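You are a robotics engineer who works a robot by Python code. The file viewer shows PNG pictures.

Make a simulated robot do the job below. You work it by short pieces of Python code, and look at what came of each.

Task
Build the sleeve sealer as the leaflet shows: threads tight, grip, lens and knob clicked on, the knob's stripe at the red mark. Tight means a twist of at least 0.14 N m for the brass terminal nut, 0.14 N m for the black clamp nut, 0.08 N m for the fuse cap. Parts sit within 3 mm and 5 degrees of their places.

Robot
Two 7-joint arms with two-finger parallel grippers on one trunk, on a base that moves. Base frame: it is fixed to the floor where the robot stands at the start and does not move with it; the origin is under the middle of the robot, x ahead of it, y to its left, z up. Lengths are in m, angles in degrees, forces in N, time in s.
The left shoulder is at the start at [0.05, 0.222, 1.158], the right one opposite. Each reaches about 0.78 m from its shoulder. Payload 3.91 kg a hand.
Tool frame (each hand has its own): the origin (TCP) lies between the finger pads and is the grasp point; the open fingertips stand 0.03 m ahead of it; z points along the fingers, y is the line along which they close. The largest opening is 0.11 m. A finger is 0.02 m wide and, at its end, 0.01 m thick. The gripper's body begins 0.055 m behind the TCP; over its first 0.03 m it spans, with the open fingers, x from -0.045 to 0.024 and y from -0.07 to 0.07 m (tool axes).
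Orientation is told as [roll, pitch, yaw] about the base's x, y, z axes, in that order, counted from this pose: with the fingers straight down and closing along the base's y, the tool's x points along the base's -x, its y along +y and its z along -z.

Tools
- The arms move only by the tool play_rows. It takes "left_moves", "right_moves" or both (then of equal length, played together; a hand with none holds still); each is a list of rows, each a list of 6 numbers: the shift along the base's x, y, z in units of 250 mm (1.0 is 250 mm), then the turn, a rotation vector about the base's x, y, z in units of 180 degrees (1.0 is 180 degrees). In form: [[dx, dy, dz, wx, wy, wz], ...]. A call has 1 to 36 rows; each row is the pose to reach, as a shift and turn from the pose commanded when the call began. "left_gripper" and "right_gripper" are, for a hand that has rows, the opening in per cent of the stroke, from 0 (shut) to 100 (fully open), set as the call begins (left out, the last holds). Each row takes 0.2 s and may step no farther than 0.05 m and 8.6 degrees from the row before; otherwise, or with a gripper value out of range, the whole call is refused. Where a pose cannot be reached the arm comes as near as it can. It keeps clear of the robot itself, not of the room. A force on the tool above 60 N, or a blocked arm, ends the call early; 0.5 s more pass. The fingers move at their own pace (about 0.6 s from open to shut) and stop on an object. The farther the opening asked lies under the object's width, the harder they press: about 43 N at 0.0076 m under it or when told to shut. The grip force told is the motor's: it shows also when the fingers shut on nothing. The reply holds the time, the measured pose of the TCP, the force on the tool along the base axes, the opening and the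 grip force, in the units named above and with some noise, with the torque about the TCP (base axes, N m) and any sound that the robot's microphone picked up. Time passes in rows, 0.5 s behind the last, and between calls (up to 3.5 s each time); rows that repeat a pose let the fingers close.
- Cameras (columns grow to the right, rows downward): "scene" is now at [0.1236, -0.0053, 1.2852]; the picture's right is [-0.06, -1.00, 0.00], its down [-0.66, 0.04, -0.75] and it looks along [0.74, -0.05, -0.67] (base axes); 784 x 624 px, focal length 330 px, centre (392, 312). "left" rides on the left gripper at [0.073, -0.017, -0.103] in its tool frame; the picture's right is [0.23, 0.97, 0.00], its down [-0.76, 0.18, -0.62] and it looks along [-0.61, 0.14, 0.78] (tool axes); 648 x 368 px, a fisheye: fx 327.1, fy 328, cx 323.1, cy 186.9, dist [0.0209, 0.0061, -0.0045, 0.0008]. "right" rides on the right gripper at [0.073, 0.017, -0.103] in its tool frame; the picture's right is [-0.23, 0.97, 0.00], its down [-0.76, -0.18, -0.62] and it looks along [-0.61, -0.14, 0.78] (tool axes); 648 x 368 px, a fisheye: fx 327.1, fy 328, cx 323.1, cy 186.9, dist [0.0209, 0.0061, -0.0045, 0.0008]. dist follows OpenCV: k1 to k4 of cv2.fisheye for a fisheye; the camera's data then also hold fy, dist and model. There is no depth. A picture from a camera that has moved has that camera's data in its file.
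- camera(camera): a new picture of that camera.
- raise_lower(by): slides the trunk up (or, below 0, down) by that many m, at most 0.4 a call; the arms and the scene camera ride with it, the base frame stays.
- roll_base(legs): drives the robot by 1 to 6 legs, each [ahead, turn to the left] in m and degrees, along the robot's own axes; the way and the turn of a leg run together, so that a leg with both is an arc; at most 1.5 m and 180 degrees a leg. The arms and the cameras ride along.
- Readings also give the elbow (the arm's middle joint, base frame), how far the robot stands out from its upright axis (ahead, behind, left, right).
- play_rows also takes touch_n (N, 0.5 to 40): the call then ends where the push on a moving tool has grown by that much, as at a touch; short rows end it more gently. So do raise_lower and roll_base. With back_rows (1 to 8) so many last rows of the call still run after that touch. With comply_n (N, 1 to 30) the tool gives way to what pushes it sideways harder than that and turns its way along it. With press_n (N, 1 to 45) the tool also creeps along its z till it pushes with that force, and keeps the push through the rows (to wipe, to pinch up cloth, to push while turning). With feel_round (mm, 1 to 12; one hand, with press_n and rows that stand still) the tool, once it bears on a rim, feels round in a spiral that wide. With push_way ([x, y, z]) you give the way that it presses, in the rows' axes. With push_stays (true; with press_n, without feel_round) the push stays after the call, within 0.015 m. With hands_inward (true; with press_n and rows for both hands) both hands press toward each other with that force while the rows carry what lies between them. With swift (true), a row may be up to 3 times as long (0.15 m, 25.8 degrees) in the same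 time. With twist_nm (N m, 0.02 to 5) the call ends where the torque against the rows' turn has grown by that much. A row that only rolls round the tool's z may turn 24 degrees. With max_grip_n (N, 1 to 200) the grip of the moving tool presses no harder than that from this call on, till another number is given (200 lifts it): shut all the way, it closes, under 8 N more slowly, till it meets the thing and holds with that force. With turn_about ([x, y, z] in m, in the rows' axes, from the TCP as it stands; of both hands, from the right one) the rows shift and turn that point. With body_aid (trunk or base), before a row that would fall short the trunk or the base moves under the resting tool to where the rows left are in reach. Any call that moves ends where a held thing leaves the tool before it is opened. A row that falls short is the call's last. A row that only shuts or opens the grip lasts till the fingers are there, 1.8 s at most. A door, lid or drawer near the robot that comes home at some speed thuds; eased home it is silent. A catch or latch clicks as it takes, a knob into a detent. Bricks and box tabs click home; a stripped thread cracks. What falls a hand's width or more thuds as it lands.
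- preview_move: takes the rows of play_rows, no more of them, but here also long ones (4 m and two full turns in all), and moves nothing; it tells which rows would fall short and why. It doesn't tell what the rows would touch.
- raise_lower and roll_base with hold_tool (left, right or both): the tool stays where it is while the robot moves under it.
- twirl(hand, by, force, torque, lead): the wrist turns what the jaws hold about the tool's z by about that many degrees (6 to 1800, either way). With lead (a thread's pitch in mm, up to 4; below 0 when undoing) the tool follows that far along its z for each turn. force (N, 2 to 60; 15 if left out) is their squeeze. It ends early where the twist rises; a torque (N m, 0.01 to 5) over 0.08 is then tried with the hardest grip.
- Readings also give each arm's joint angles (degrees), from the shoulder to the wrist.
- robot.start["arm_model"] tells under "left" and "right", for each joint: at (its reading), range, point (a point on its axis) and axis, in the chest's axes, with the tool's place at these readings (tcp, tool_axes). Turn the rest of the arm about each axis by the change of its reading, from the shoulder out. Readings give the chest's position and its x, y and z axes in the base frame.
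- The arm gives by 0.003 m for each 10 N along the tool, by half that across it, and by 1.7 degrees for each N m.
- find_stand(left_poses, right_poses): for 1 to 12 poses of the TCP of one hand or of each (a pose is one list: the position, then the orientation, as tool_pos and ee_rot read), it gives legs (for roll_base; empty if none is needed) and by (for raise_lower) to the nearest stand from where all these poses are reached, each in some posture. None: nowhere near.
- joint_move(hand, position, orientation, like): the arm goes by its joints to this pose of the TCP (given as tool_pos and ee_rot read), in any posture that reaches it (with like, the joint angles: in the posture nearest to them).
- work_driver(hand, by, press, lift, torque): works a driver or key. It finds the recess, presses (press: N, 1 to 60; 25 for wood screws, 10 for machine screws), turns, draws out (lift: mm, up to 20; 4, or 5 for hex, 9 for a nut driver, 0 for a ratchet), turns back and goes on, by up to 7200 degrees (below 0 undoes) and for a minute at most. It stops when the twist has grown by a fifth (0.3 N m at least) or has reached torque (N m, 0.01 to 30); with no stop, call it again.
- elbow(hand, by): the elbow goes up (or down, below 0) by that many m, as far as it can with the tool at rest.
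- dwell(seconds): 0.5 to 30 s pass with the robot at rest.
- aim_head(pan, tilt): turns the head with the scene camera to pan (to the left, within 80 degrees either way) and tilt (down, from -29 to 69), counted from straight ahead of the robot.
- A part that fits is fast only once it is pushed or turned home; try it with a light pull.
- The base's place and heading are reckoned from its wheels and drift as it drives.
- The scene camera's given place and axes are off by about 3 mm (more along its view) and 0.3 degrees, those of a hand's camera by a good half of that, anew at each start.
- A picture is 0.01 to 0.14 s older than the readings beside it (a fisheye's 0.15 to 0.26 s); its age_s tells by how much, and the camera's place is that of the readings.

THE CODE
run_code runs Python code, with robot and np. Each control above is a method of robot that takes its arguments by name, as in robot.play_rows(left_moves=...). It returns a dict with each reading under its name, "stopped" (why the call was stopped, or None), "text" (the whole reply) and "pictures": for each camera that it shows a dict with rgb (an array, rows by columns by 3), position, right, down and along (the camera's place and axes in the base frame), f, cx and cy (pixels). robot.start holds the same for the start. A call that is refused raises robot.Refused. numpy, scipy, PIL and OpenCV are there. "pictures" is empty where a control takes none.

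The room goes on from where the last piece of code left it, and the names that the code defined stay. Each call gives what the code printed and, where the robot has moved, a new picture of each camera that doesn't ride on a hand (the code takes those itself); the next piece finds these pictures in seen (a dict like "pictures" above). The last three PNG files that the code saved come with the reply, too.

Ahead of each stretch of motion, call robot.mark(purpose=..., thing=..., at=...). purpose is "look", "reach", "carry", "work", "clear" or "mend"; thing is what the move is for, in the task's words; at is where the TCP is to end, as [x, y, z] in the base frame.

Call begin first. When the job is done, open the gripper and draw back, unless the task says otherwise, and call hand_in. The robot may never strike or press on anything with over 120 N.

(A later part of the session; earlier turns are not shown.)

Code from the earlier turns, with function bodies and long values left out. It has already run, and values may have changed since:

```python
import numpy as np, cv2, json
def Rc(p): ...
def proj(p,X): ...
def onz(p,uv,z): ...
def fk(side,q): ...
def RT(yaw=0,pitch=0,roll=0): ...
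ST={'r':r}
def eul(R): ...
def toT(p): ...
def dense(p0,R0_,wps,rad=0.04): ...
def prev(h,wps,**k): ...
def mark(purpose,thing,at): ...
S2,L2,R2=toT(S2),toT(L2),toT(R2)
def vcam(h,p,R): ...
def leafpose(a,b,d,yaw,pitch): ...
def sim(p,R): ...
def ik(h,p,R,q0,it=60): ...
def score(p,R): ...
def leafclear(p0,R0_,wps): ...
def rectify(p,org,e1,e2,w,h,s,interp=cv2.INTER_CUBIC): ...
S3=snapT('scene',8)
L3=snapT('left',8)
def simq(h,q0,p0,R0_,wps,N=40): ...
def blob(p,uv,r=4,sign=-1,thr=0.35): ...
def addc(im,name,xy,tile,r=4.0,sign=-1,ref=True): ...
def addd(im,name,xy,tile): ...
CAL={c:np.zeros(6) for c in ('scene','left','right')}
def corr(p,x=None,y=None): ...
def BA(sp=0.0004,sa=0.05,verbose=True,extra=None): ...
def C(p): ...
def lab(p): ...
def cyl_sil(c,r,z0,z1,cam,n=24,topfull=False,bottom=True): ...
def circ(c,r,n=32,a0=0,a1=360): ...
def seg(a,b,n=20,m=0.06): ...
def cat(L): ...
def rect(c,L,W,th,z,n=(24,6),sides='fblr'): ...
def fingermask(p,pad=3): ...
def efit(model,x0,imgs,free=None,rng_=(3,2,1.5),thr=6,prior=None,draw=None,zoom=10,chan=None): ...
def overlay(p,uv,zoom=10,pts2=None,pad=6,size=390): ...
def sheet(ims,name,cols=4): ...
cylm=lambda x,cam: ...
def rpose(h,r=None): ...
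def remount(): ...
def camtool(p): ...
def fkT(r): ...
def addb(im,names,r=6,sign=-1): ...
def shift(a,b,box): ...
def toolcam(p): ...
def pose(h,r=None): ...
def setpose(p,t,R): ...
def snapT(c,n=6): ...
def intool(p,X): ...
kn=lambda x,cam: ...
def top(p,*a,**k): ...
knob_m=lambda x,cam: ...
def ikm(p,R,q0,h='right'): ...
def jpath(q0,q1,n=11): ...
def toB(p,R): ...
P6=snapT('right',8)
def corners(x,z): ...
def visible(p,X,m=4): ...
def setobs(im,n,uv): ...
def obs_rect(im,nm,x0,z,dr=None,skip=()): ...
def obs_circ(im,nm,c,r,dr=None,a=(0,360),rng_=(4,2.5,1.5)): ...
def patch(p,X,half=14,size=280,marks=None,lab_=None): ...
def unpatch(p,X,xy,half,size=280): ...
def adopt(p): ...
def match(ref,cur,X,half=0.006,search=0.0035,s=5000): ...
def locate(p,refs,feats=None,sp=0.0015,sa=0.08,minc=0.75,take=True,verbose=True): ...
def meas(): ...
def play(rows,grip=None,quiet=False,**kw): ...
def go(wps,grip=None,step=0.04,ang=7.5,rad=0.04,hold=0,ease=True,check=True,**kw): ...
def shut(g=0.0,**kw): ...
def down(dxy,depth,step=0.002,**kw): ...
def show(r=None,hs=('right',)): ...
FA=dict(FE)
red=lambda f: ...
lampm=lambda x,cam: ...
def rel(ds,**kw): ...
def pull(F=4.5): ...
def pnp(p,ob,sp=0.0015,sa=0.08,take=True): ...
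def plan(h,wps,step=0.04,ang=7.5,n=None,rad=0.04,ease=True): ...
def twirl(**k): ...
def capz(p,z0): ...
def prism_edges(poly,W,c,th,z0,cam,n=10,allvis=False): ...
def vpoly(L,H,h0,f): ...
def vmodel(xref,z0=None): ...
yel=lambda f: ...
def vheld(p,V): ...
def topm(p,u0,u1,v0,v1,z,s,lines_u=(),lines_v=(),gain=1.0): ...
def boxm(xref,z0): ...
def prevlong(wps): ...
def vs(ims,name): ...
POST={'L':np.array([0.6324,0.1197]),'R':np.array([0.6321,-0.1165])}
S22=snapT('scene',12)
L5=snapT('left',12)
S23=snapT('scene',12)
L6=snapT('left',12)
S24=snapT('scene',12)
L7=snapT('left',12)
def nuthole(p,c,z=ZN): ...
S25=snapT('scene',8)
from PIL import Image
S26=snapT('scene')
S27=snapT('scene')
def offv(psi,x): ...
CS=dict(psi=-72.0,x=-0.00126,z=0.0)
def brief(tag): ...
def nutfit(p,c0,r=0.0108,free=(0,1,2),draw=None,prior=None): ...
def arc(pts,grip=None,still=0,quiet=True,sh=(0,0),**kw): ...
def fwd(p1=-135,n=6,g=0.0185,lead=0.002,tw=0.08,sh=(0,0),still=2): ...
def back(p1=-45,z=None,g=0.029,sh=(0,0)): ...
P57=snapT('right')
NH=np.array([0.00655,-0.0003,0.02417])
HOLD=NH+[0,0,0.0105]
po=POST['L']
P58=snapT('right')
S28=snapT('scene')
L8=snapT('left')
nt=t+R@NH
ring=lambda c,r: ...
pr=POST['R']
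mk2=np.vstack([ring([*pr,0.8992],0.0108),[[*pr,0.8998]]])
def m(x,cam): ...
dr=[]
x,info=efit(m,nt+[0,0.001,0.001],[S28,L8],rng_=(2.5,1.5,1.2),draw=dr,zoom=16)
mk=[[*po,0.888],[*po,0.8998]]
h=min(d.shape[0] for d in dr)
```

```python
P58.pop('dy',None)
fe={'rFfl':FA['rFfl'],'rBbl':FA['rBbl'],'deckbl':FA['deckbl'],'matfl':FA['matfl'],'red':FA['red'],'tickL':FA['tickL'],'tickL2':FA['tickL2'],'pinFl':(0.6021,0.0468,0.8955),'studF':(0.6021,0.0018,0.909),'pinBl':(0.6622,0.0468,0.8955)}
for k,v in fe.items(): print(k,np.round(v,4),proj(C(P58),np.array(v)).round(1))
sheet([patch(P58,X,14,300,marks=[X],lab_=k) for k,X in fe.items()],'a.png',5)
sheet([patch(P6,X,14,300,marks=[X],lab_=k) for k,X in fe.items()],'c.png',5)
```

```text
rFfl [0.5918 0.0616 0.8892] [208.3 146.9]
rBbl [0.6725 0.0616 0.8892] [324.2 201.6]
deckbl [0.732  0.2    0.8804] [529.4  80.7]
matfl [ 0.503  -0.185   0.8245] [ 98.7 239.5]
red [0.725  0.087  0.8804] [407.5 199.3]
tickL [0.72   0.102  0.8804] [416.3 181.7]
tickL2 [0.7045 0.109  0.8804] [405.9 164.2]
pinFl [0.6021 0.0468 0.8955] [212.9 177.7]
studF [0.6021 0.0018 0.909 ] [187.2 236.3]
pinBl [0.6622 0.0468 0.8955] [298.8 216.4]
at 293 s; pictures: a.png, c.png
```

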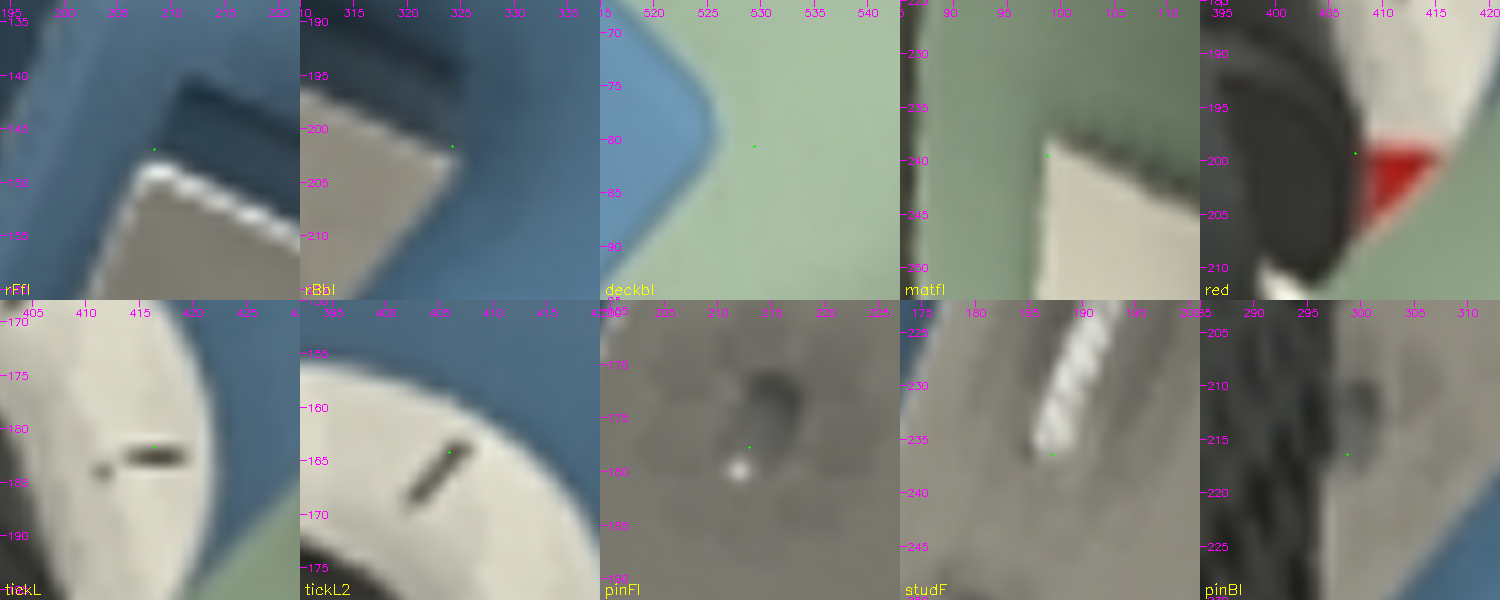

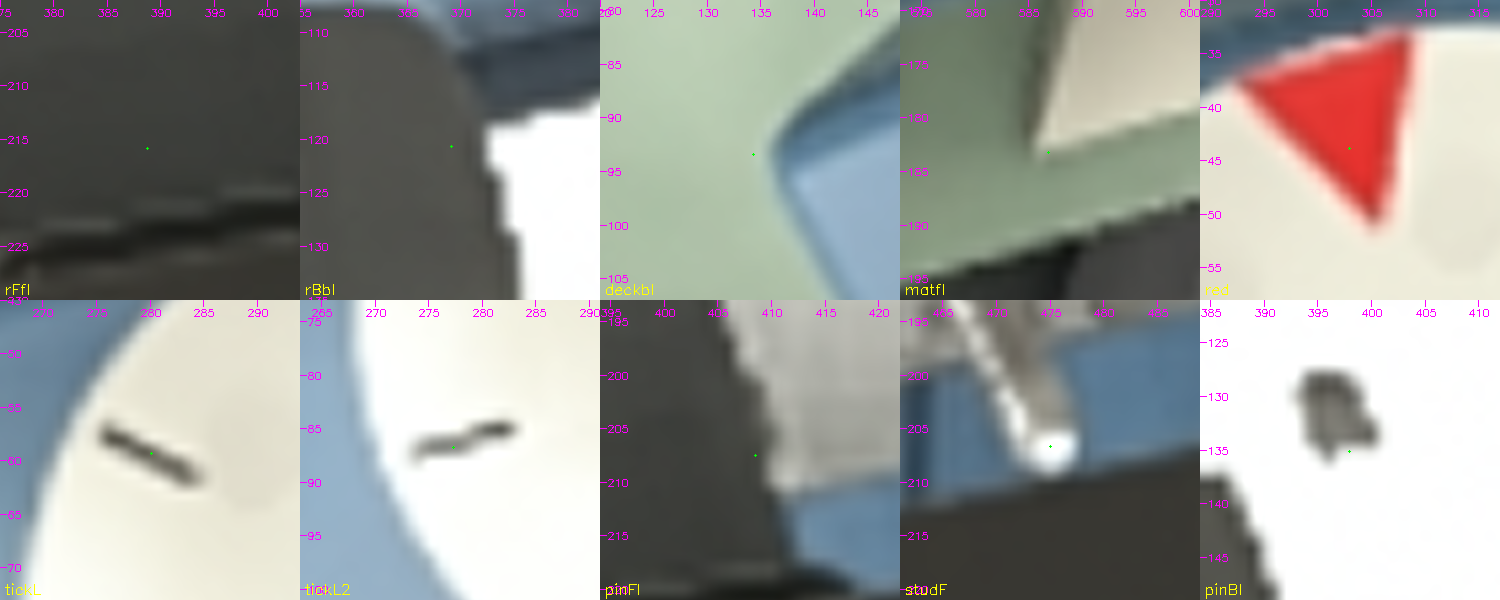

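```python
tk=onz(C(P6),(280.0,59.6),0.8804); tk2=onz(C(P6),(278.3,86.1),0.8804); db=onz(C(P6),(135.7,93.2),0.8804); mf=onz(C(P6),(585.4,183.7),0.8245); rd=onz(C(P6),(292.2,37.8),0.8804)
print(tk,tk2,db,mf,rd)
ob=[((0.5908,0.0621,0.8892),(207.3,148.0)),((0.6735,0.0623,0.8892),(325.2,202.4)),(tk,(416.5,182.7)),(tk2,(404.8,166.0)),((0.6021,0.0018,0.909),(187.3,235.2)),((0.6021,0.0468,0.8955),(212.6,178.6)),(mf,(98.7,238.2)),(rd,(416,198.8))]
ob=[(np.array(a),b) for a,b in ob]
t1,R1=P58['tool']; keep=ST['ref']
import copy
Q=dict(P58); t2,R2=pnp(Q,ob,sp=0.003,sa=0.15); ST['ref']=keep
print(t1*1000,t2*1000,(t2+R2@NH)*1000,eul(R2))
print('nut seen from scene/left',proj(C(S28),t2+R2@NH),proj(C(L8),t2+R2@NH),' triang',proj(C(S28),x),proj(C(L8),x))
dr=[]
xx,info=efit(lambda x,cam:circ(x[:3],x[3],48),[*(t1+R1@NH),0.0108],[P58],free=[0,1,2],draw=dr); print(intool(P58,xx[:3])*1000,info)
xx,info=efit(lambda x,cam:circ(x[:3],x[3],48),[*(P57['tool'][0]+P57['tool'][1]@NH),0.0108],[P57],free=[0,1,2],draw=dr); print(intool(P57,xx[:3])*1000,info)
sheet([patch(p,p['tool'][0]+p['tool'][1]@NH,36,600) for p in (P57,P58)],'a.png',2)
```

```text
[0.71985974 0.10212258 0.8804    ] [0.70467392 0.10831621 0.8804    ] [0.73171335 0.19890016 0.8804    ] [ 0.50276212 -0.18283218  0.8245    ] [0.7300132  0.09165427 0.8804    ]
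pnp shift [-0.36  1.13  0.2 ] res [1.4 0.4 1.  0.3 1.6 0.2 0.1 0.1]
[636.51641544 114.74147958 945.05301456] [636.21400038 115.80560091 945.31429954] [631.30676503 120.21353957 921.15502558] [-44.90885397  -0.08862177  -0.10093209]
nut seen from scene/left [218.86332449 315.01258433] [99.33157229 40.23647768]  triang [217.24652491 315.23996609] [97.45484464 39.08311726]
[ 7.26293144 -0.2090315  23.19858249] (26, 0.14)
[ 4.22011158 -0.28241969 28.26061977] (26, 0.27)
at 293 s; pictures: a.png
```

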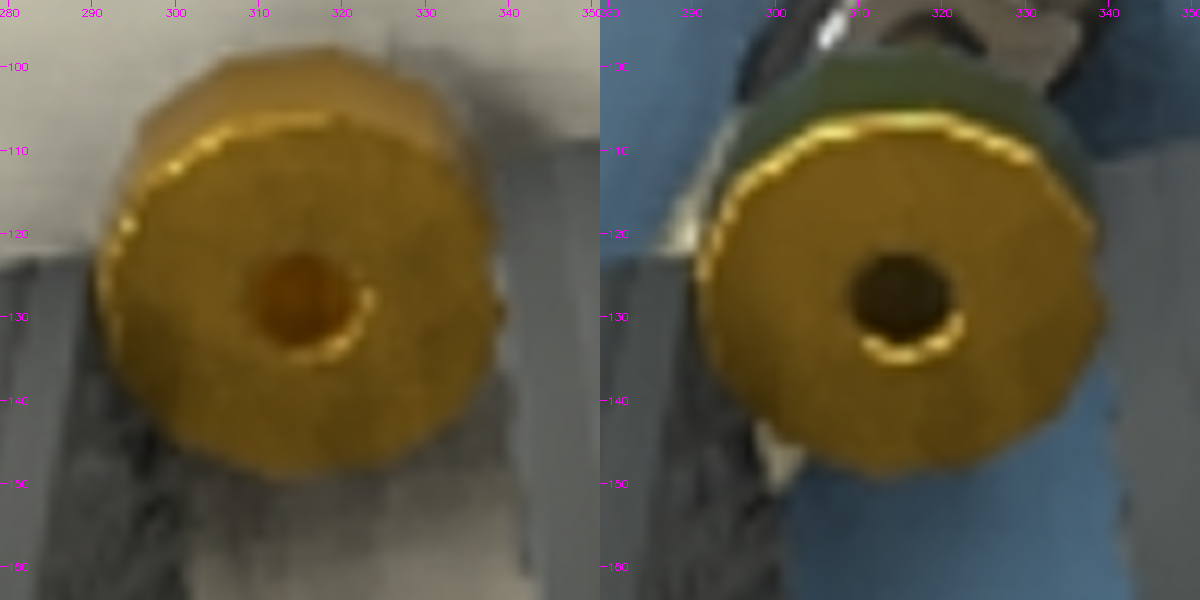

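```python
def fing(t,R,op):
    P=[]
    for s in (-1,1):
        y0=-0.00026+s*op/2
        for xx_ in np.linspace(-0.01,0.01,9):
            for yy in (y0,y0+s*0.010): P.append((xx_,yy,0.03))
        for zz in np.linspace(0.0,0.03,13):
            for xx_ in (-0.01,0.01): P.append((xx_,y0,zz))
    return t+np.array(P)@R.T
mk=np.vstack([fing(t2,R2,0.0212),ring(t2+R2@NH,0.0108),ring(t2+R2@HOLD,0.0108)])
sheet([patch(p,t2+R2@NH,32,760,marks=mk) for p in (S28,L8)],'a.png',2)
mk=np.vstack([fing(t1,R1,0.0212),ring(t1+R1@NH,0.0108),ring(t1+R1@HOLD,0.0108)])
sheet([patch(P58,t1+R1@NH,60,760,marks=mk)],'c.png',1)
```

```text
at 293 s; pictures: a.png, c.png
```

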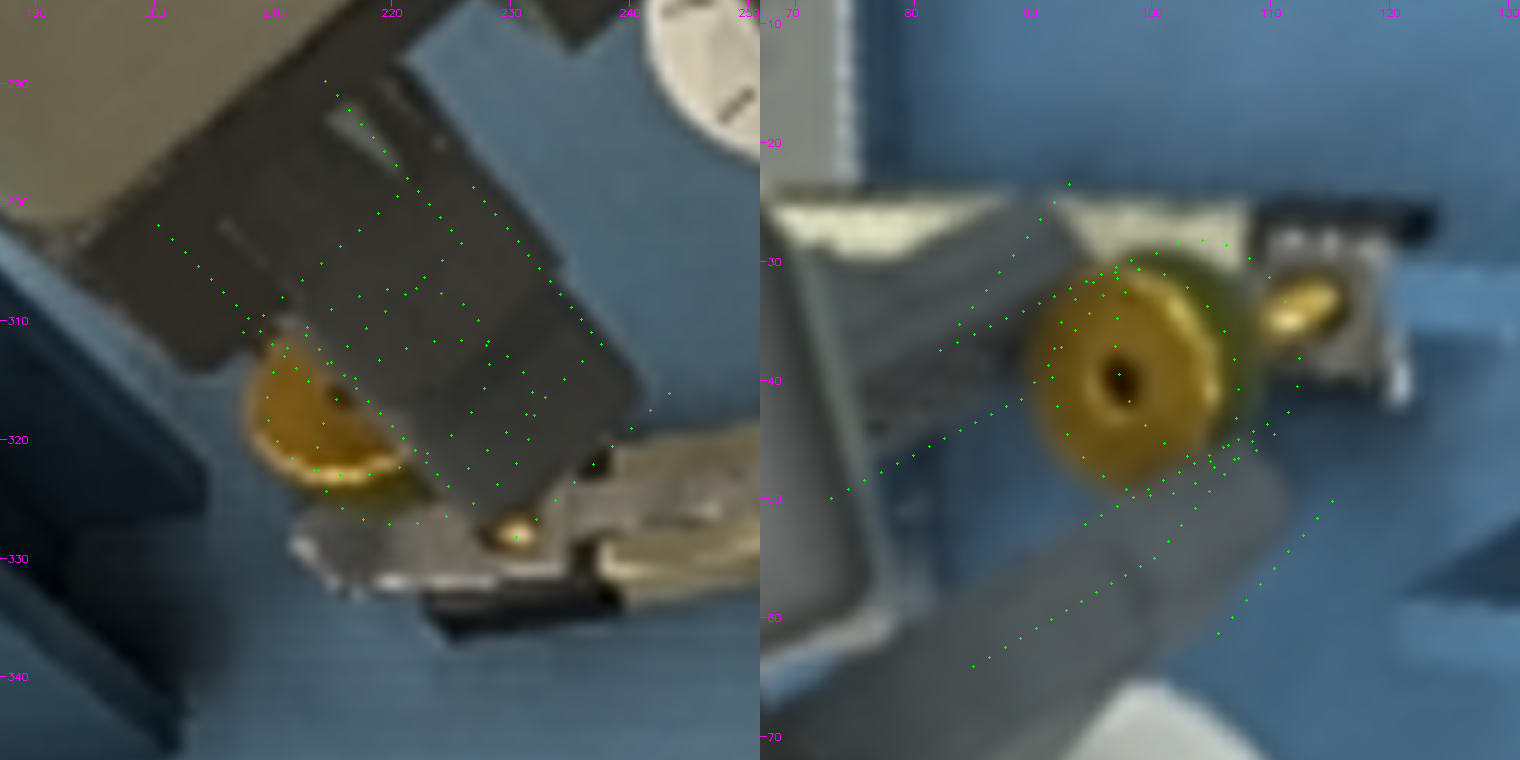

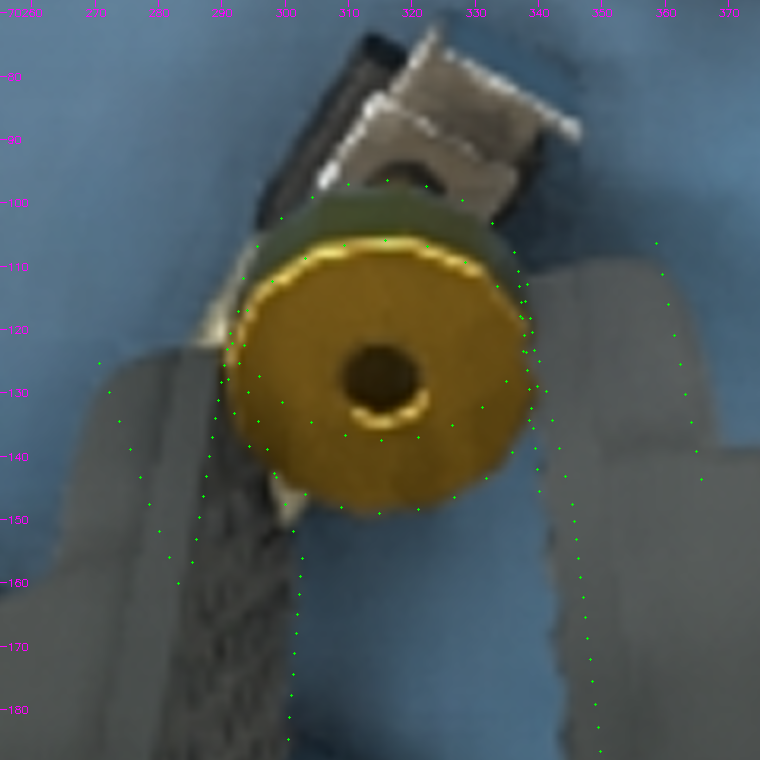

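```python
P59=snapT('right',10); S29=snapT('scene',10); L9=snapT('left',10)
print(P59['raw'][0]*1000,P58['raw'][0]*1000,S29['position'],L9['position'])
mk=np.vstack([ring(t2+R2@NH,0.0108),[t2+R2@NH],[[*po,0.888]],[[*po,0.8998]]])
sheet([patch(p,t2+R2@NH-[0,0,0.01],20 if p['cam']!='right' else 34,500,marks=mk) for p in (S28,L8,P58,S29,L9,P59)],'a.png',3)
```

```text
[636.29335813 114.16579079 944.64720516] [636.29335813 114.16579079 944.64720516] [ 0.40172051 -0.04563157  1.2641    ] [0.52715336 0.34132527 1.2328    ]
at 293 s; pictures: a.png
```

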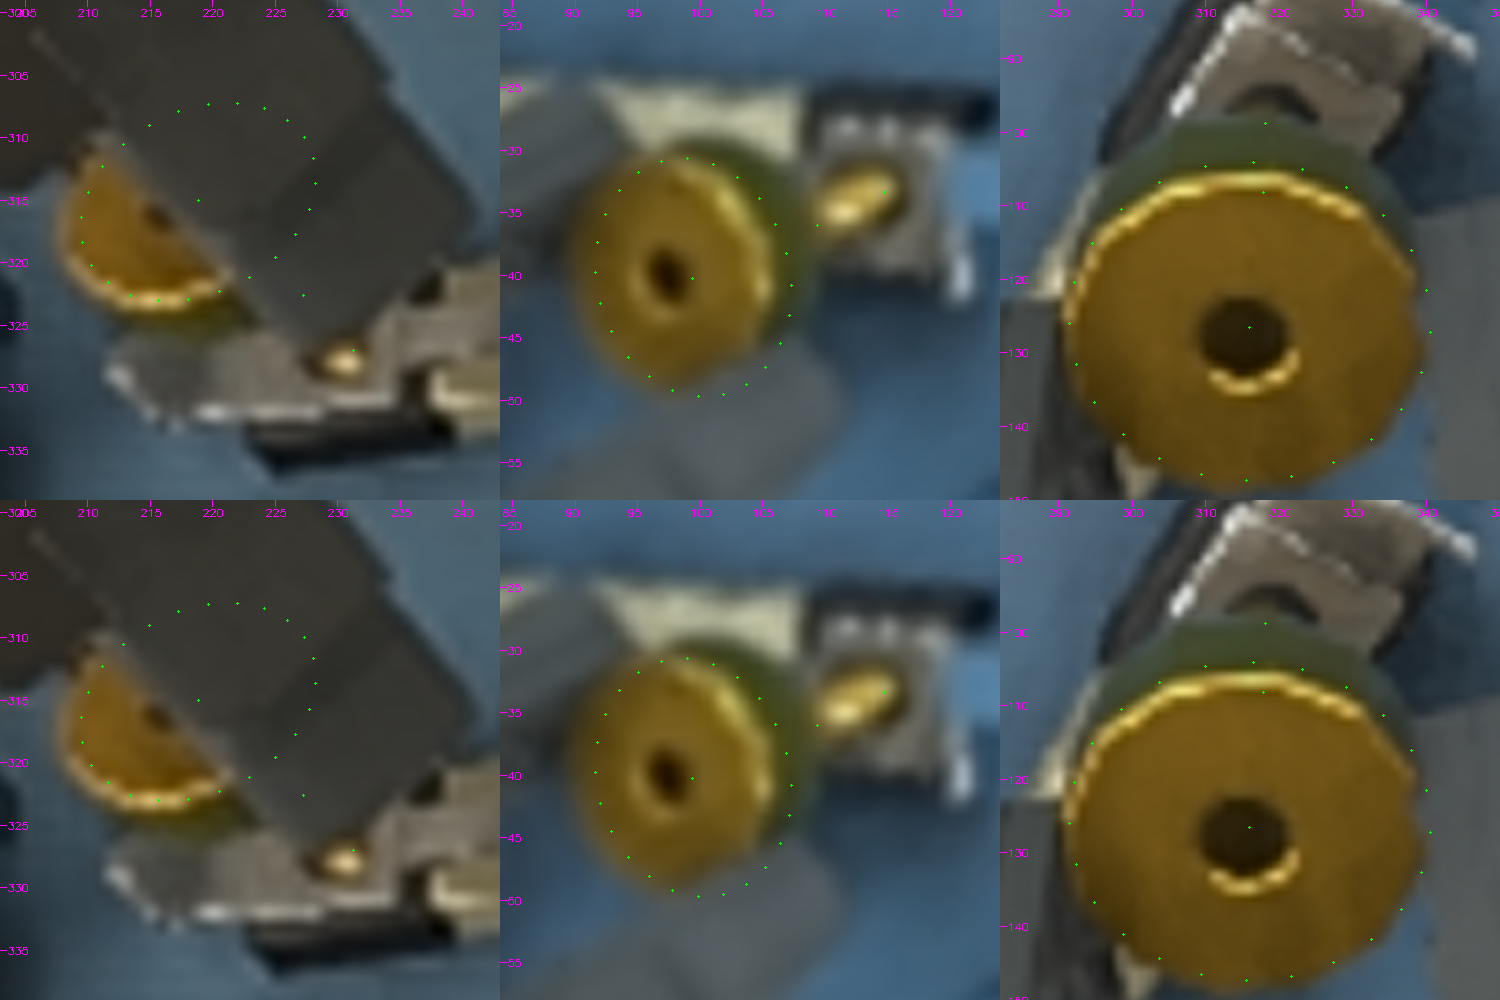

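```python
for c in ('left','right','scene'):
    rr=robot.camera(camera=c); print(c,rr['pictures'][c].get('age_s'),rr['taken'])
r=robot.dwell(seconds=0.5); ST['r']=r; ST['ref']=None; show()
P59=snapT('right',10); S29=snapT('scene',10); L9=snapT('left',10)
sheet([patch(p,t2+R2@NH-[0,0,0.01],20 if p['cam']!='right' else 34,500,marks=mk) for p in (S28,L8,P58,S29,L9,P59)],'a.png',3)
```

```text
left 0.232 
right 0.18 
scene 0.043 
t 293.3 T [636.3 114.4 944.9] ypr [-45.   -0.3  -0.1] rd [0.1 0.2 0.3] Fm [-0.1  0.1  0. ] M [-0.01   0.002  0.01 ] open 0.0204 grip 43.0 q [82, -12, -87, 81, -99, 94, -42]
at 293 s; pictures: scene, a.png
```

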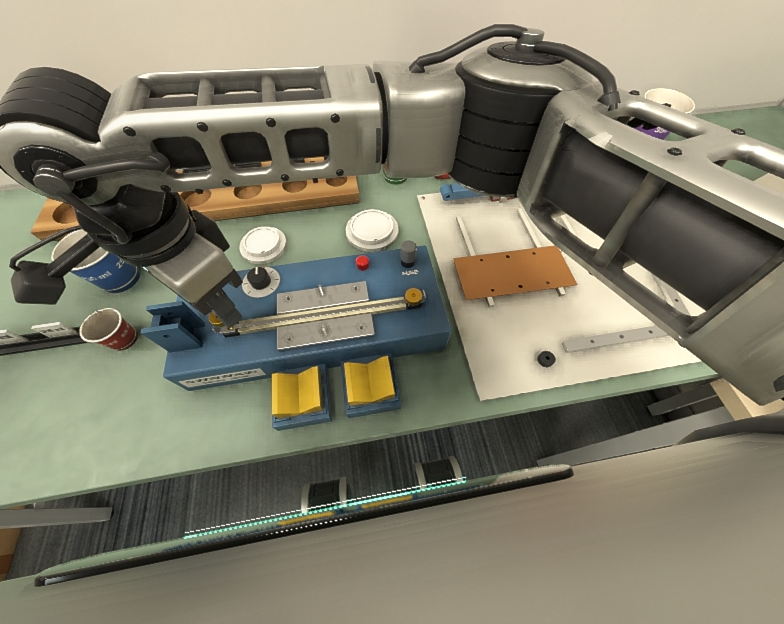

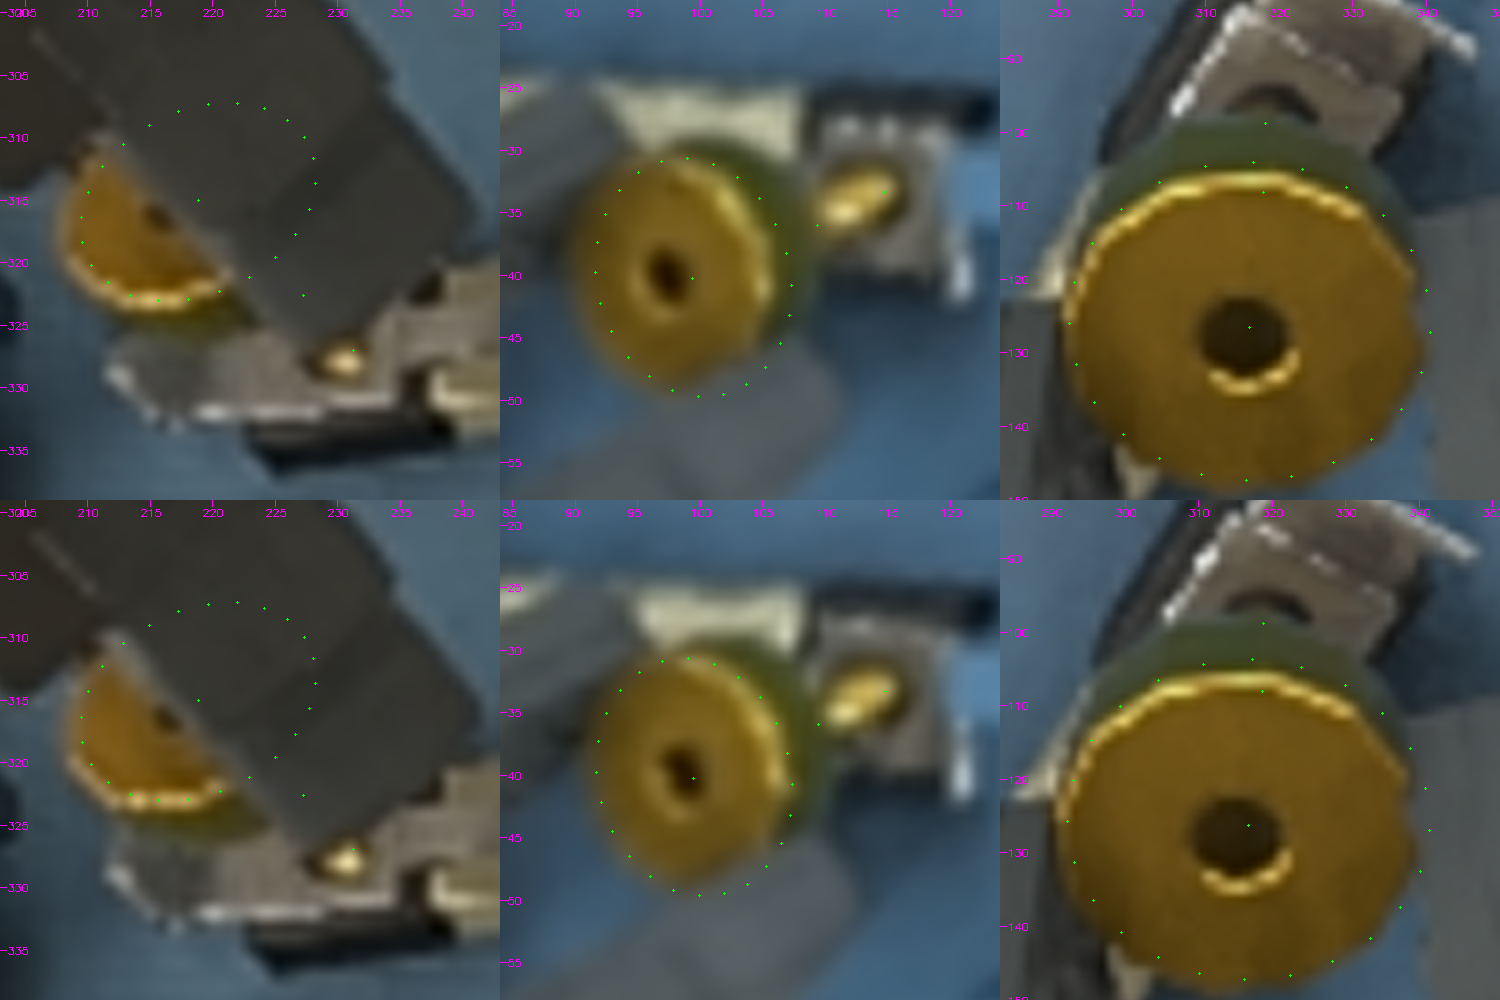

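```python
mark('carry','brass terminal nut',(0.6372,0.1153,0.9275))
dx,dy=0.0014,-0.0004
r=rel([(dx,dy,-0.004),(dx,dy,-0.008)]+[(dx,dy,-0.008-0.0013*i) for i in range(1,10)],touch_n=3)
P60=snapT('right'); t,R=pose('right'); print('nut bottom',(t+R@HOLD)*1000)
S30=snapT('scene'); L10=snapT('left')
mk=np.vstack([ring([*po,0.9035],0.0108),[[*po,0.9035]]])
sheet([patch(p,[*po,0.9],20 if p['cam']!='right' else 40,500,marks=mk) for p in (S30,L10,P60)],'a.png',3)
```

```text
t 295.3 T [637.5 114.6 931.5] ypr [-45.   -0.3  -0.1] rd [ 0.  -0.1  0.2] F [-0.5 -0.3 -0.2] M [-0.01   0.002 -0.03 ] open 0.0204 grip 42.8 q [80, -12, -88, 80, -100, 92, -43]
STOPPED: stopped in row 8 (right hand): the force on the tool changed by as much as was asked; the commanded pose now lies on the row's line, as far along as the tool got
  > stopped in row 8 (right hand): the force on the tool changed by as much as was asked; the commanded pose now lies on the row's line, as far along as the tool got
nut bottom [632.47920098 119.12501251 896.90984052]
at 295 s; pictures: scene, a.png
```

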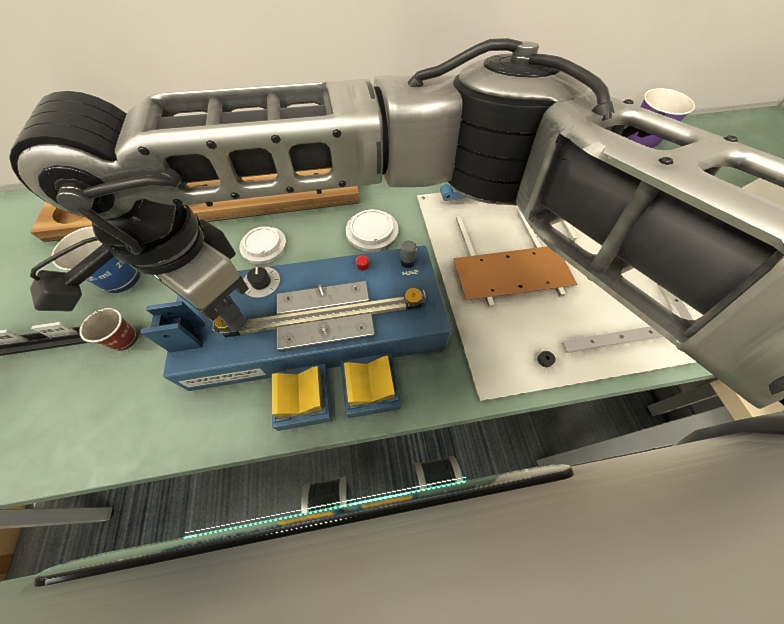

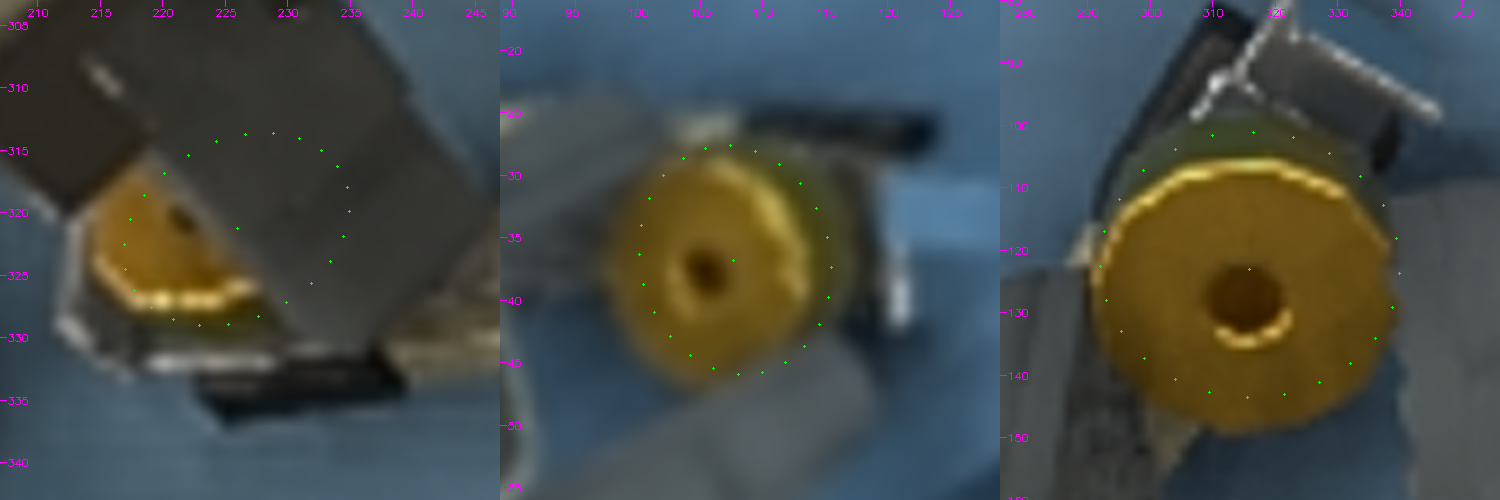

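```python
r=rel([(0,0,-0.001*i) for i in range(1,5)]+[(0,0,-0.0045)]*3,touch_n=5)
t,R=pose('right'); print('nut bottom',(t+R@HOLD)*1000)
P61=snapT('right'); S30=snapT('scene'); L10=snapT('left')
sheet([patch(p,[*po,0.9],20 if p['cam']!='right' else 40,500,marks=mk) for p in (S30,L10,P61)],'a.png',3)
```

```text
t 297.1 T [637.5 114.1 927.5] ypr [-45.   -0.   -0.3] rd [-0.9 -0.3  0.4] F [-0.5 -1.3 -0.7] M [-0.007 -0.029 -0.01 ] open 0.0204 grip 43.3 q [80, -12, -89, 80, -100, 92, -43]
STOPPED: stopped in row 6 (right hand): the force on the tool changed by as much as was asked; the commanded pose now lies on the row's line, as far along as the tool got
  > stopped in row 6 (right hand): the force on the tool changed by as much as was asked; the commanded pose now lies on the row's line, as far along as the tool got
nut bottom [632.45805137 118.37855502 892.84544603]
at 297 s; pictures: scene, a.png
```

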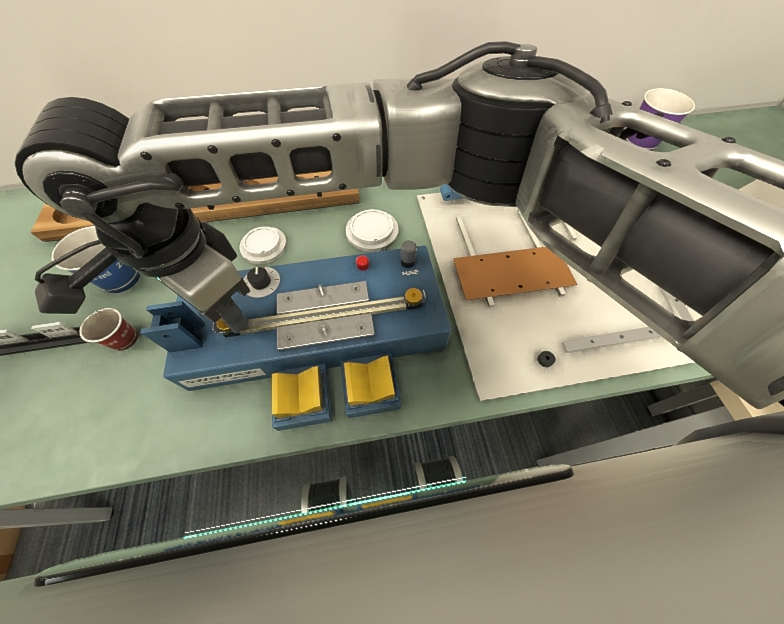

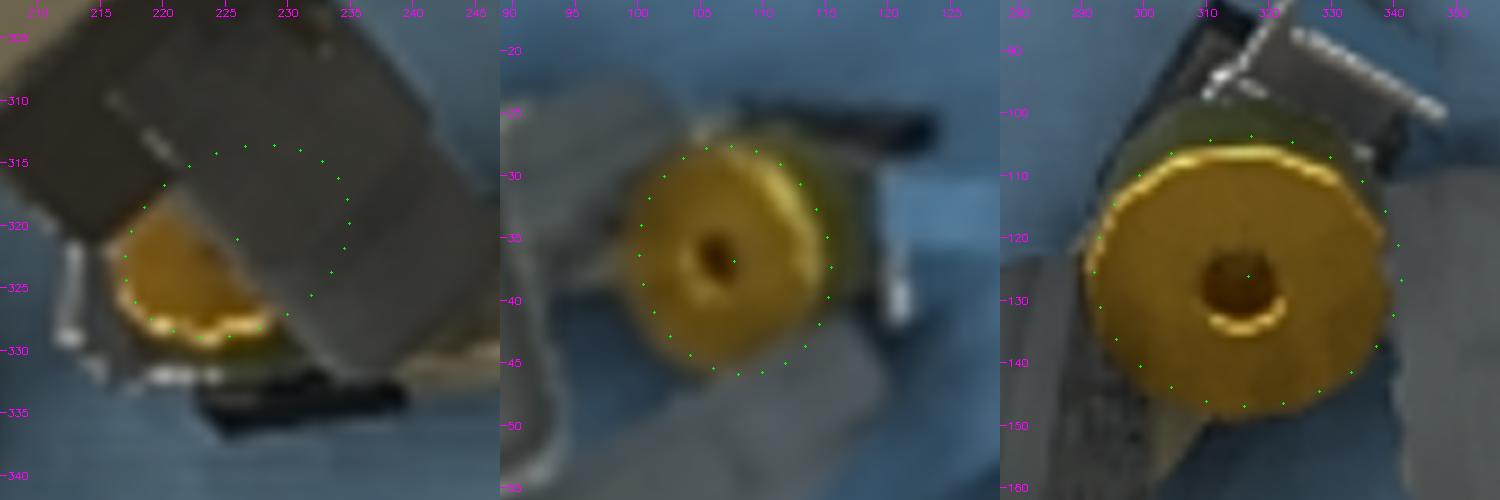

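```python
CS.update(psi=-45.0,x=0.00655,z=0.0)
mark('work','brass terminal nut',(0.628,0.115,0.9235))
r=arc([(-45-90*k/11,0.00655,-0.0005-0.00025*k/11) for k in range(1,12)],twist_nm=0.1); brief('turn')
P62=snapT('right')
if not r['stopped']:
    back(z=-0.0035); P63=snapT('right'); PS=[P63]
    dr=[]; x,info=nutfit(P63,[*po,0.9031],free=(0,1),draw=dr); print((intool(P63,x[:3])*1000).round(2),info)
    sheet([patch(P62,[*po,0.9],50,600),patch(P63,[*po,0.9],50,600)],'a.png',2)
```

```text
turn t 300.4 T [627.8 113.9 927. ] yaw -135.0 F [-2.8 -2.9  2.4] Mz 0.040 open 0.0204 grip 42.7  []
back t 302.3 T [637.2 114.2 924.2] yaw -44.8 F [ 0.1 -0.1  0.3] Mz 0.000 open 0.0296 grip 0.1  []
[ 6.92 -0.91 21.11] (43, 0.36)
at 302 s; pictures: scene, a.png
```

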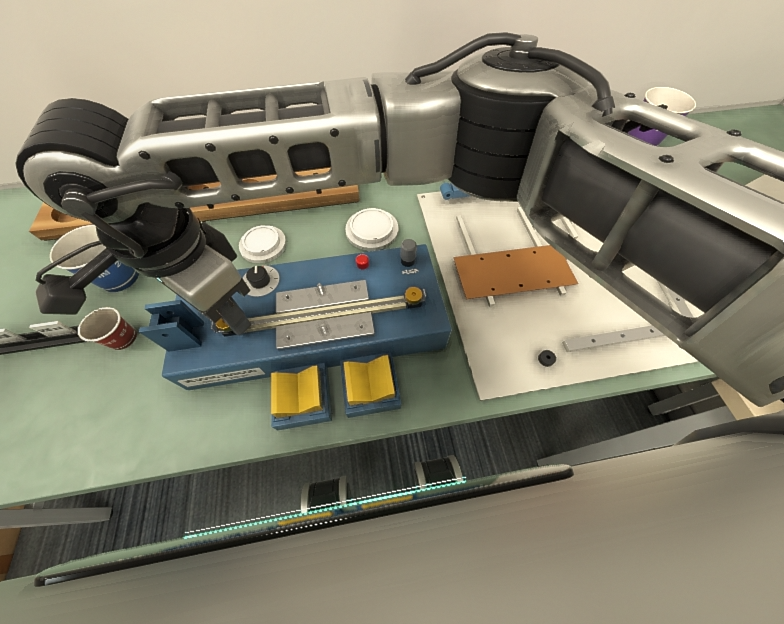

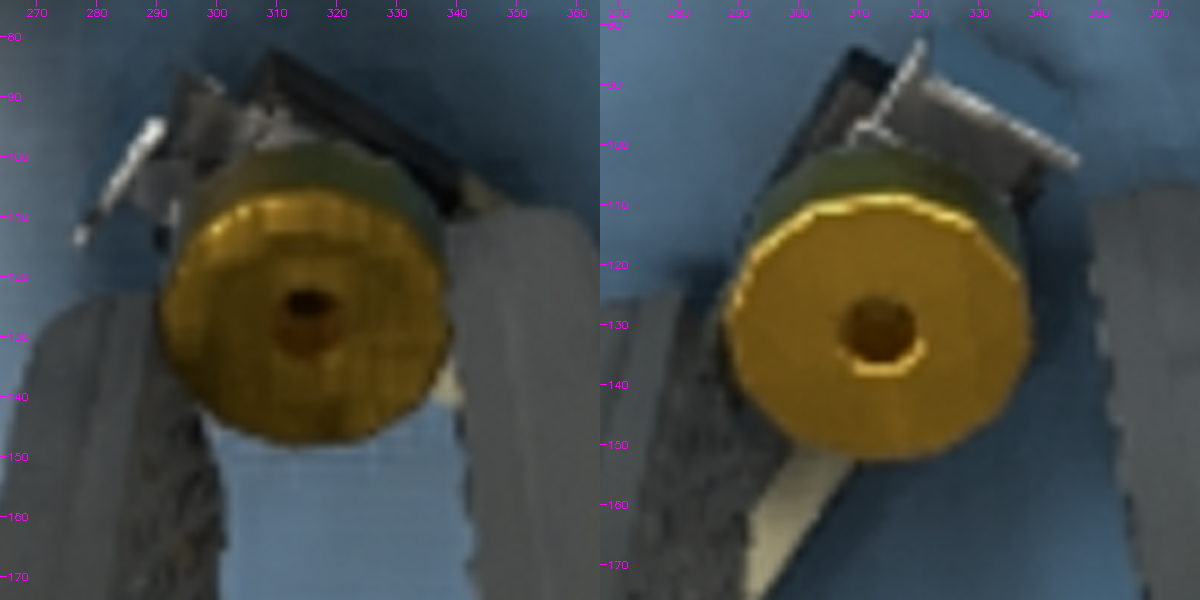

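```python
for i in range(7):
    r=fwd(lead=0.001,sh=(-0.0005,-0.0004) if i==0 else (0,0))
    if r['stopped']: break
    back(z=-0.0035); PS.append(snapT('right',3))
sheet([patch(p,[*po,0.9],45,380) for p in PS],'a.png',4)
print(CS)
```

```text
fwd t 304.6 T [627.5 113.6 923.9] yaw -135.0 F [-0.8  0.3 -0.2] Mz 0.010 open 0.0207 grip 11.7  []
back t 306.4 T [636.7 113.9 923.9] yaw -45.0 F [ 0.4 -0.6 -0.6] Mz -0.010 open 0.0288 grip 0.1  []
fwd t 308.7 T [627.5 113.6 923.6] yaw -135.0 F [-1.   2.1  0.6] Mz 0.060 open 0.021 grip 12.0  []
back t 310.6 T [636.7 113.9 923.8] yaw -44.7 F [0.6 0.8 0.4] Mz 0.030 open 0.0286 grip 0.0  []
fwd t 312.9 T [627.6 113.6 923.5] yaw -135.3 F [-0.4  0.8  0. ] Mz 0.010 open 0.0204 grip 12.7  []
back t 314.8 T [636.9 114.  923.6] yaw -44.8 F [0.6 0.6 0.4] Mz -0.010 open 0.0289 grip 0.1  []
fwd t 317.2 T [627.5 113.5 923.3] yaw -135.0 F [-1.2  2.   0.7] Mz 0.010 open 0.0207 grip 12.3  []
back t 319.1 T [636.7 113.8 923.6] yaw -44.9 F [ 0.  -0.3 -0.5] Mz -0.020 open 0.0286 grip 0.1  []
fwd t 321.3 T [627.4 113.5 923.3] yaw -135.0 F [-0.6  1.9  0. ] Mz 0.010 open 0.0209 grip 12.4  []
back t 323.2 T [636.6 113.9 923.6] yaw -45.0 F [ 0.3 -0.1  0.2] Mz -0.030 open 0.0289 grip 0.1  []
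fwd t 325.5 T [627.3 113.5 923.3] yaw -135.1 F [-2.3  0.3  2.3] Mz 0.010 open 0.0209 grip 12.3  []
back t 327.6 T [636.7 113.8 923.4] yaw -45.0 F [ 0.2 -1.2  0.2] Mz 0.020 open 0.0285 grip 0.1  []
fwd t 329.9 T [627.5 113.6 923.2] yaw -135.0 F [-2.9 -0.2 -0.4] Mz 0.010 open 0.0209 grip 12.6  []
back t 331.7 T [636.6 113.9 923.4] yaw -45.0 F [ 0.7 -0.6  0. ] Mz 0.000 open 0.0286 grip 0.0  []
{'psi': -45.0, 'x': 0.00655, 'z': -0.0035}
at 332 s; pictures: scene, a.png
```

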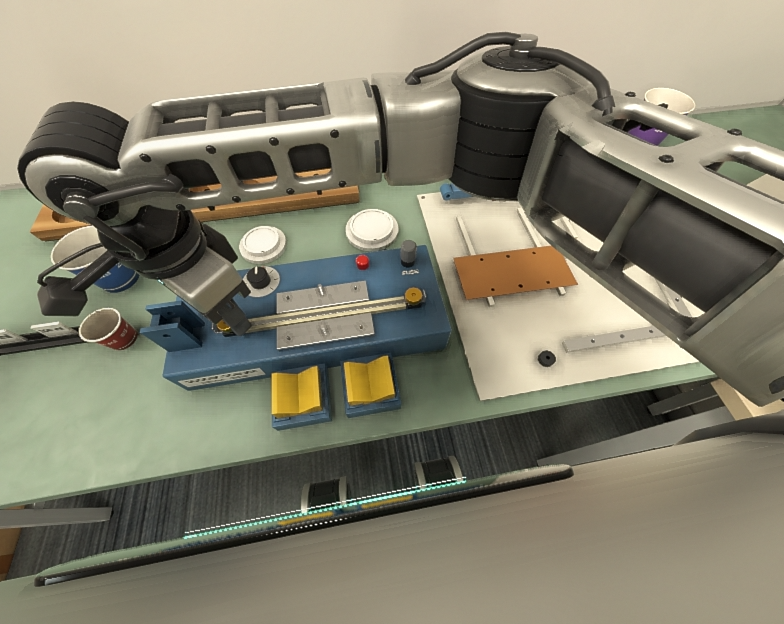

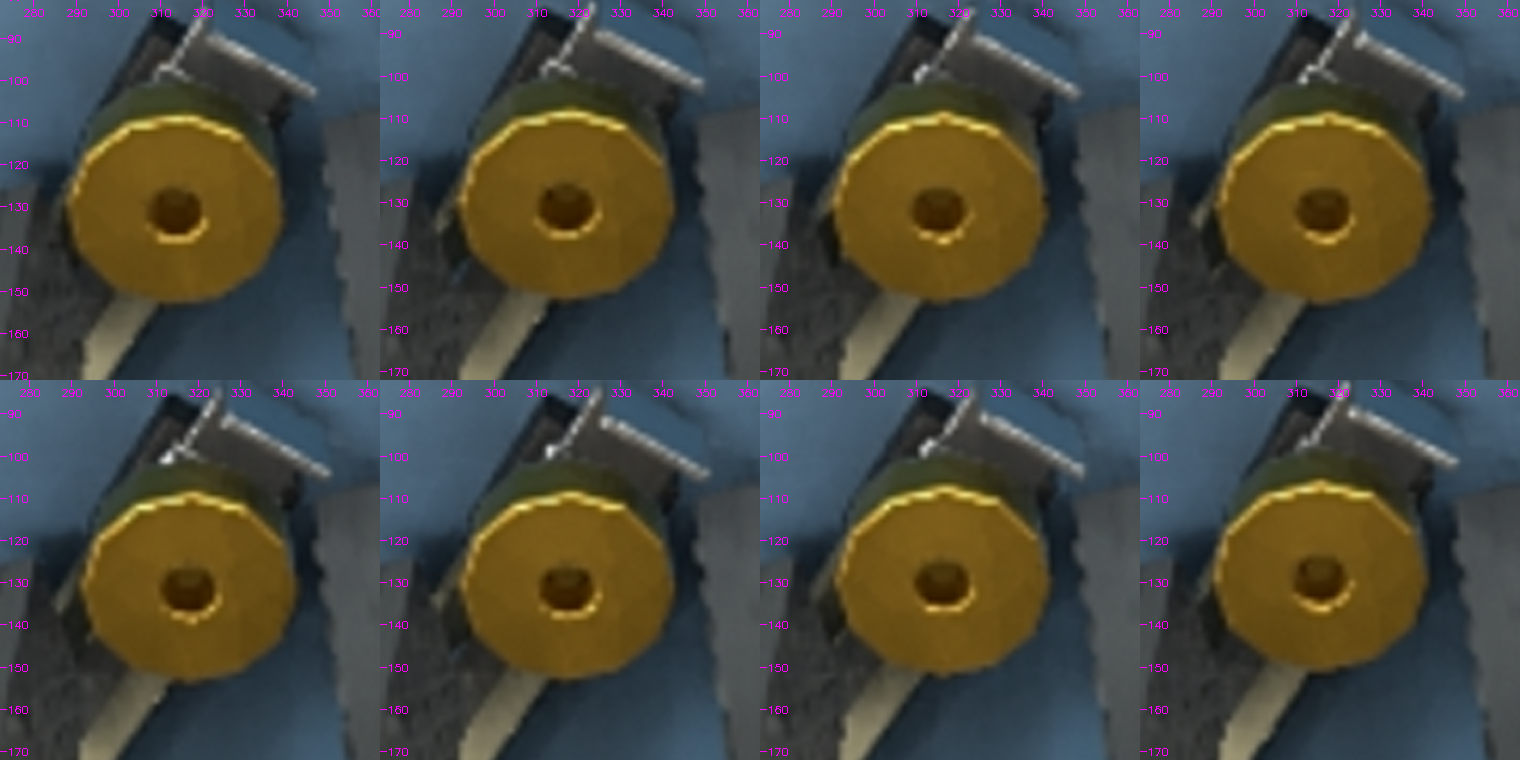

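```python
PS=PS[-1:]
for i in range(10):
    r=fwd(lead=0.001,sh=(-0.0002,0.0001) if i==0 else (0,0))
    if r['stopped']: break
    back(z=-0.0035); PS.append(snapT('right',3))
P64=snapT('right')
sheet([patch(p,[*po,0.9],45,380) for p in PS[-7:]+[P64]],'a.png',4)
print(CS)
```

```text
fwd t 334.0 T [628.2 114.3 923.1] yaw -135.1 F [0.1 3.8 1.4] Mz 0.050 open 0.0209 grip 12.7  []
back t 335.9 T [637.5 114.5 923.4] yaw -45.0 F [ 0.4 -0.2  0.2] Mz -0.030 open 0.0286 grip 0.1  []
fwd t 338.2 T [628.1 114.1 923.2] yaw -135.0 F [-0.1 -0.1  0.6] Mz 0.030 open 0.0205 grip 12.0  []
back t 340.1 T [637.3 114.6 923.4] yaw -44.9 F [0.7 0.  0.1] Mz -0.010 open 0.0289 grip 0.0  []
fwd t 342.5 T [628.  114.2 923.3] yaw -135.0 F [0.9 0.7 0.1] Mz 0.000 open 0.0212 grip 13.0  []
back t 344.4 T [637.3 114.5 923.5] yaw -45.0 F [-0.9  0.5  0.3] Mz 0.010 open 0.0289 grip 0.0  []
fwd t 346.6 T [627.8 114.1 923.3] yaw -135.0 F [-0.5 -1.3  0.7] Mz -0.020 open 0.0207 grip 12.7  []
back t 348.5 T [637.  114.5 923.7] yaw -44.9 F [-0.4 -0.7  0. ] Mz 0.000 open 0.0286 grip 0.1  []
fwd t 350.8 T [627.3 114.  923.8] yaw -135.2 F [ 1.9  3.9 -0.2] Mz 0.020 open 0.0208 grip 12.5  []
back t 353.1 T [636.7 114.4 924. ] yaw -45.0 F [-0.6 -0.3  0.4] Mz -0.010 open 0.0288 grip 0.1  []
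fwd t 355.4 T [627.4 114.  923.8] yaw -135.2 F [-0.2  2.2  0.7] Mz 0.040 open 0.0208 grip 13.0  []
back t 357.2 T [636.7 114.3 923.9] yaw -45.1 F [-0.3  1.  -0.5] Mz 0.020 open 0.0291 grip 0.1  []
fwd t 359.5 T [627.5 114.  923.7] yaw -135.4 F [1.3 1.7 0. ] Mz 0.000 open 0.0208 grip 12.9  []
back t 361.4 T [636.7 114.3 923.9] yaw -45.0 F [ 0.6  0.2 -0.6] Mz -0.010 open 0.0288 grip 0.2  []
fwd t 363.4 T [627.4 113.9 923.7] yaw -135.0 F [1.3 1.2 2.2] Mz 0.080 open 0.0208 grip 13.2  []
back t 365.1 T [636.6 114.3 923.9] yaw -45.0 F [-0.5 -0.7 -0.9] Mz -0.010 open 0.029 grip 0.1  []
fwd t 366.4 T [636.  113.7 922.7] yaw -57.1 F [ 0.9  0.8 -0.5] Mz -0.090 open 0.0208 grip 12.3 STOP stopped in row 4 (right hand): the torque grew by the amount asked; the commanded pose is  []
{'psi': np.float64(-57.14471287447374), 'x': 0.00655, 'z': -0.003533735313540205}
at 366 s; pictures: scene, a.png
```

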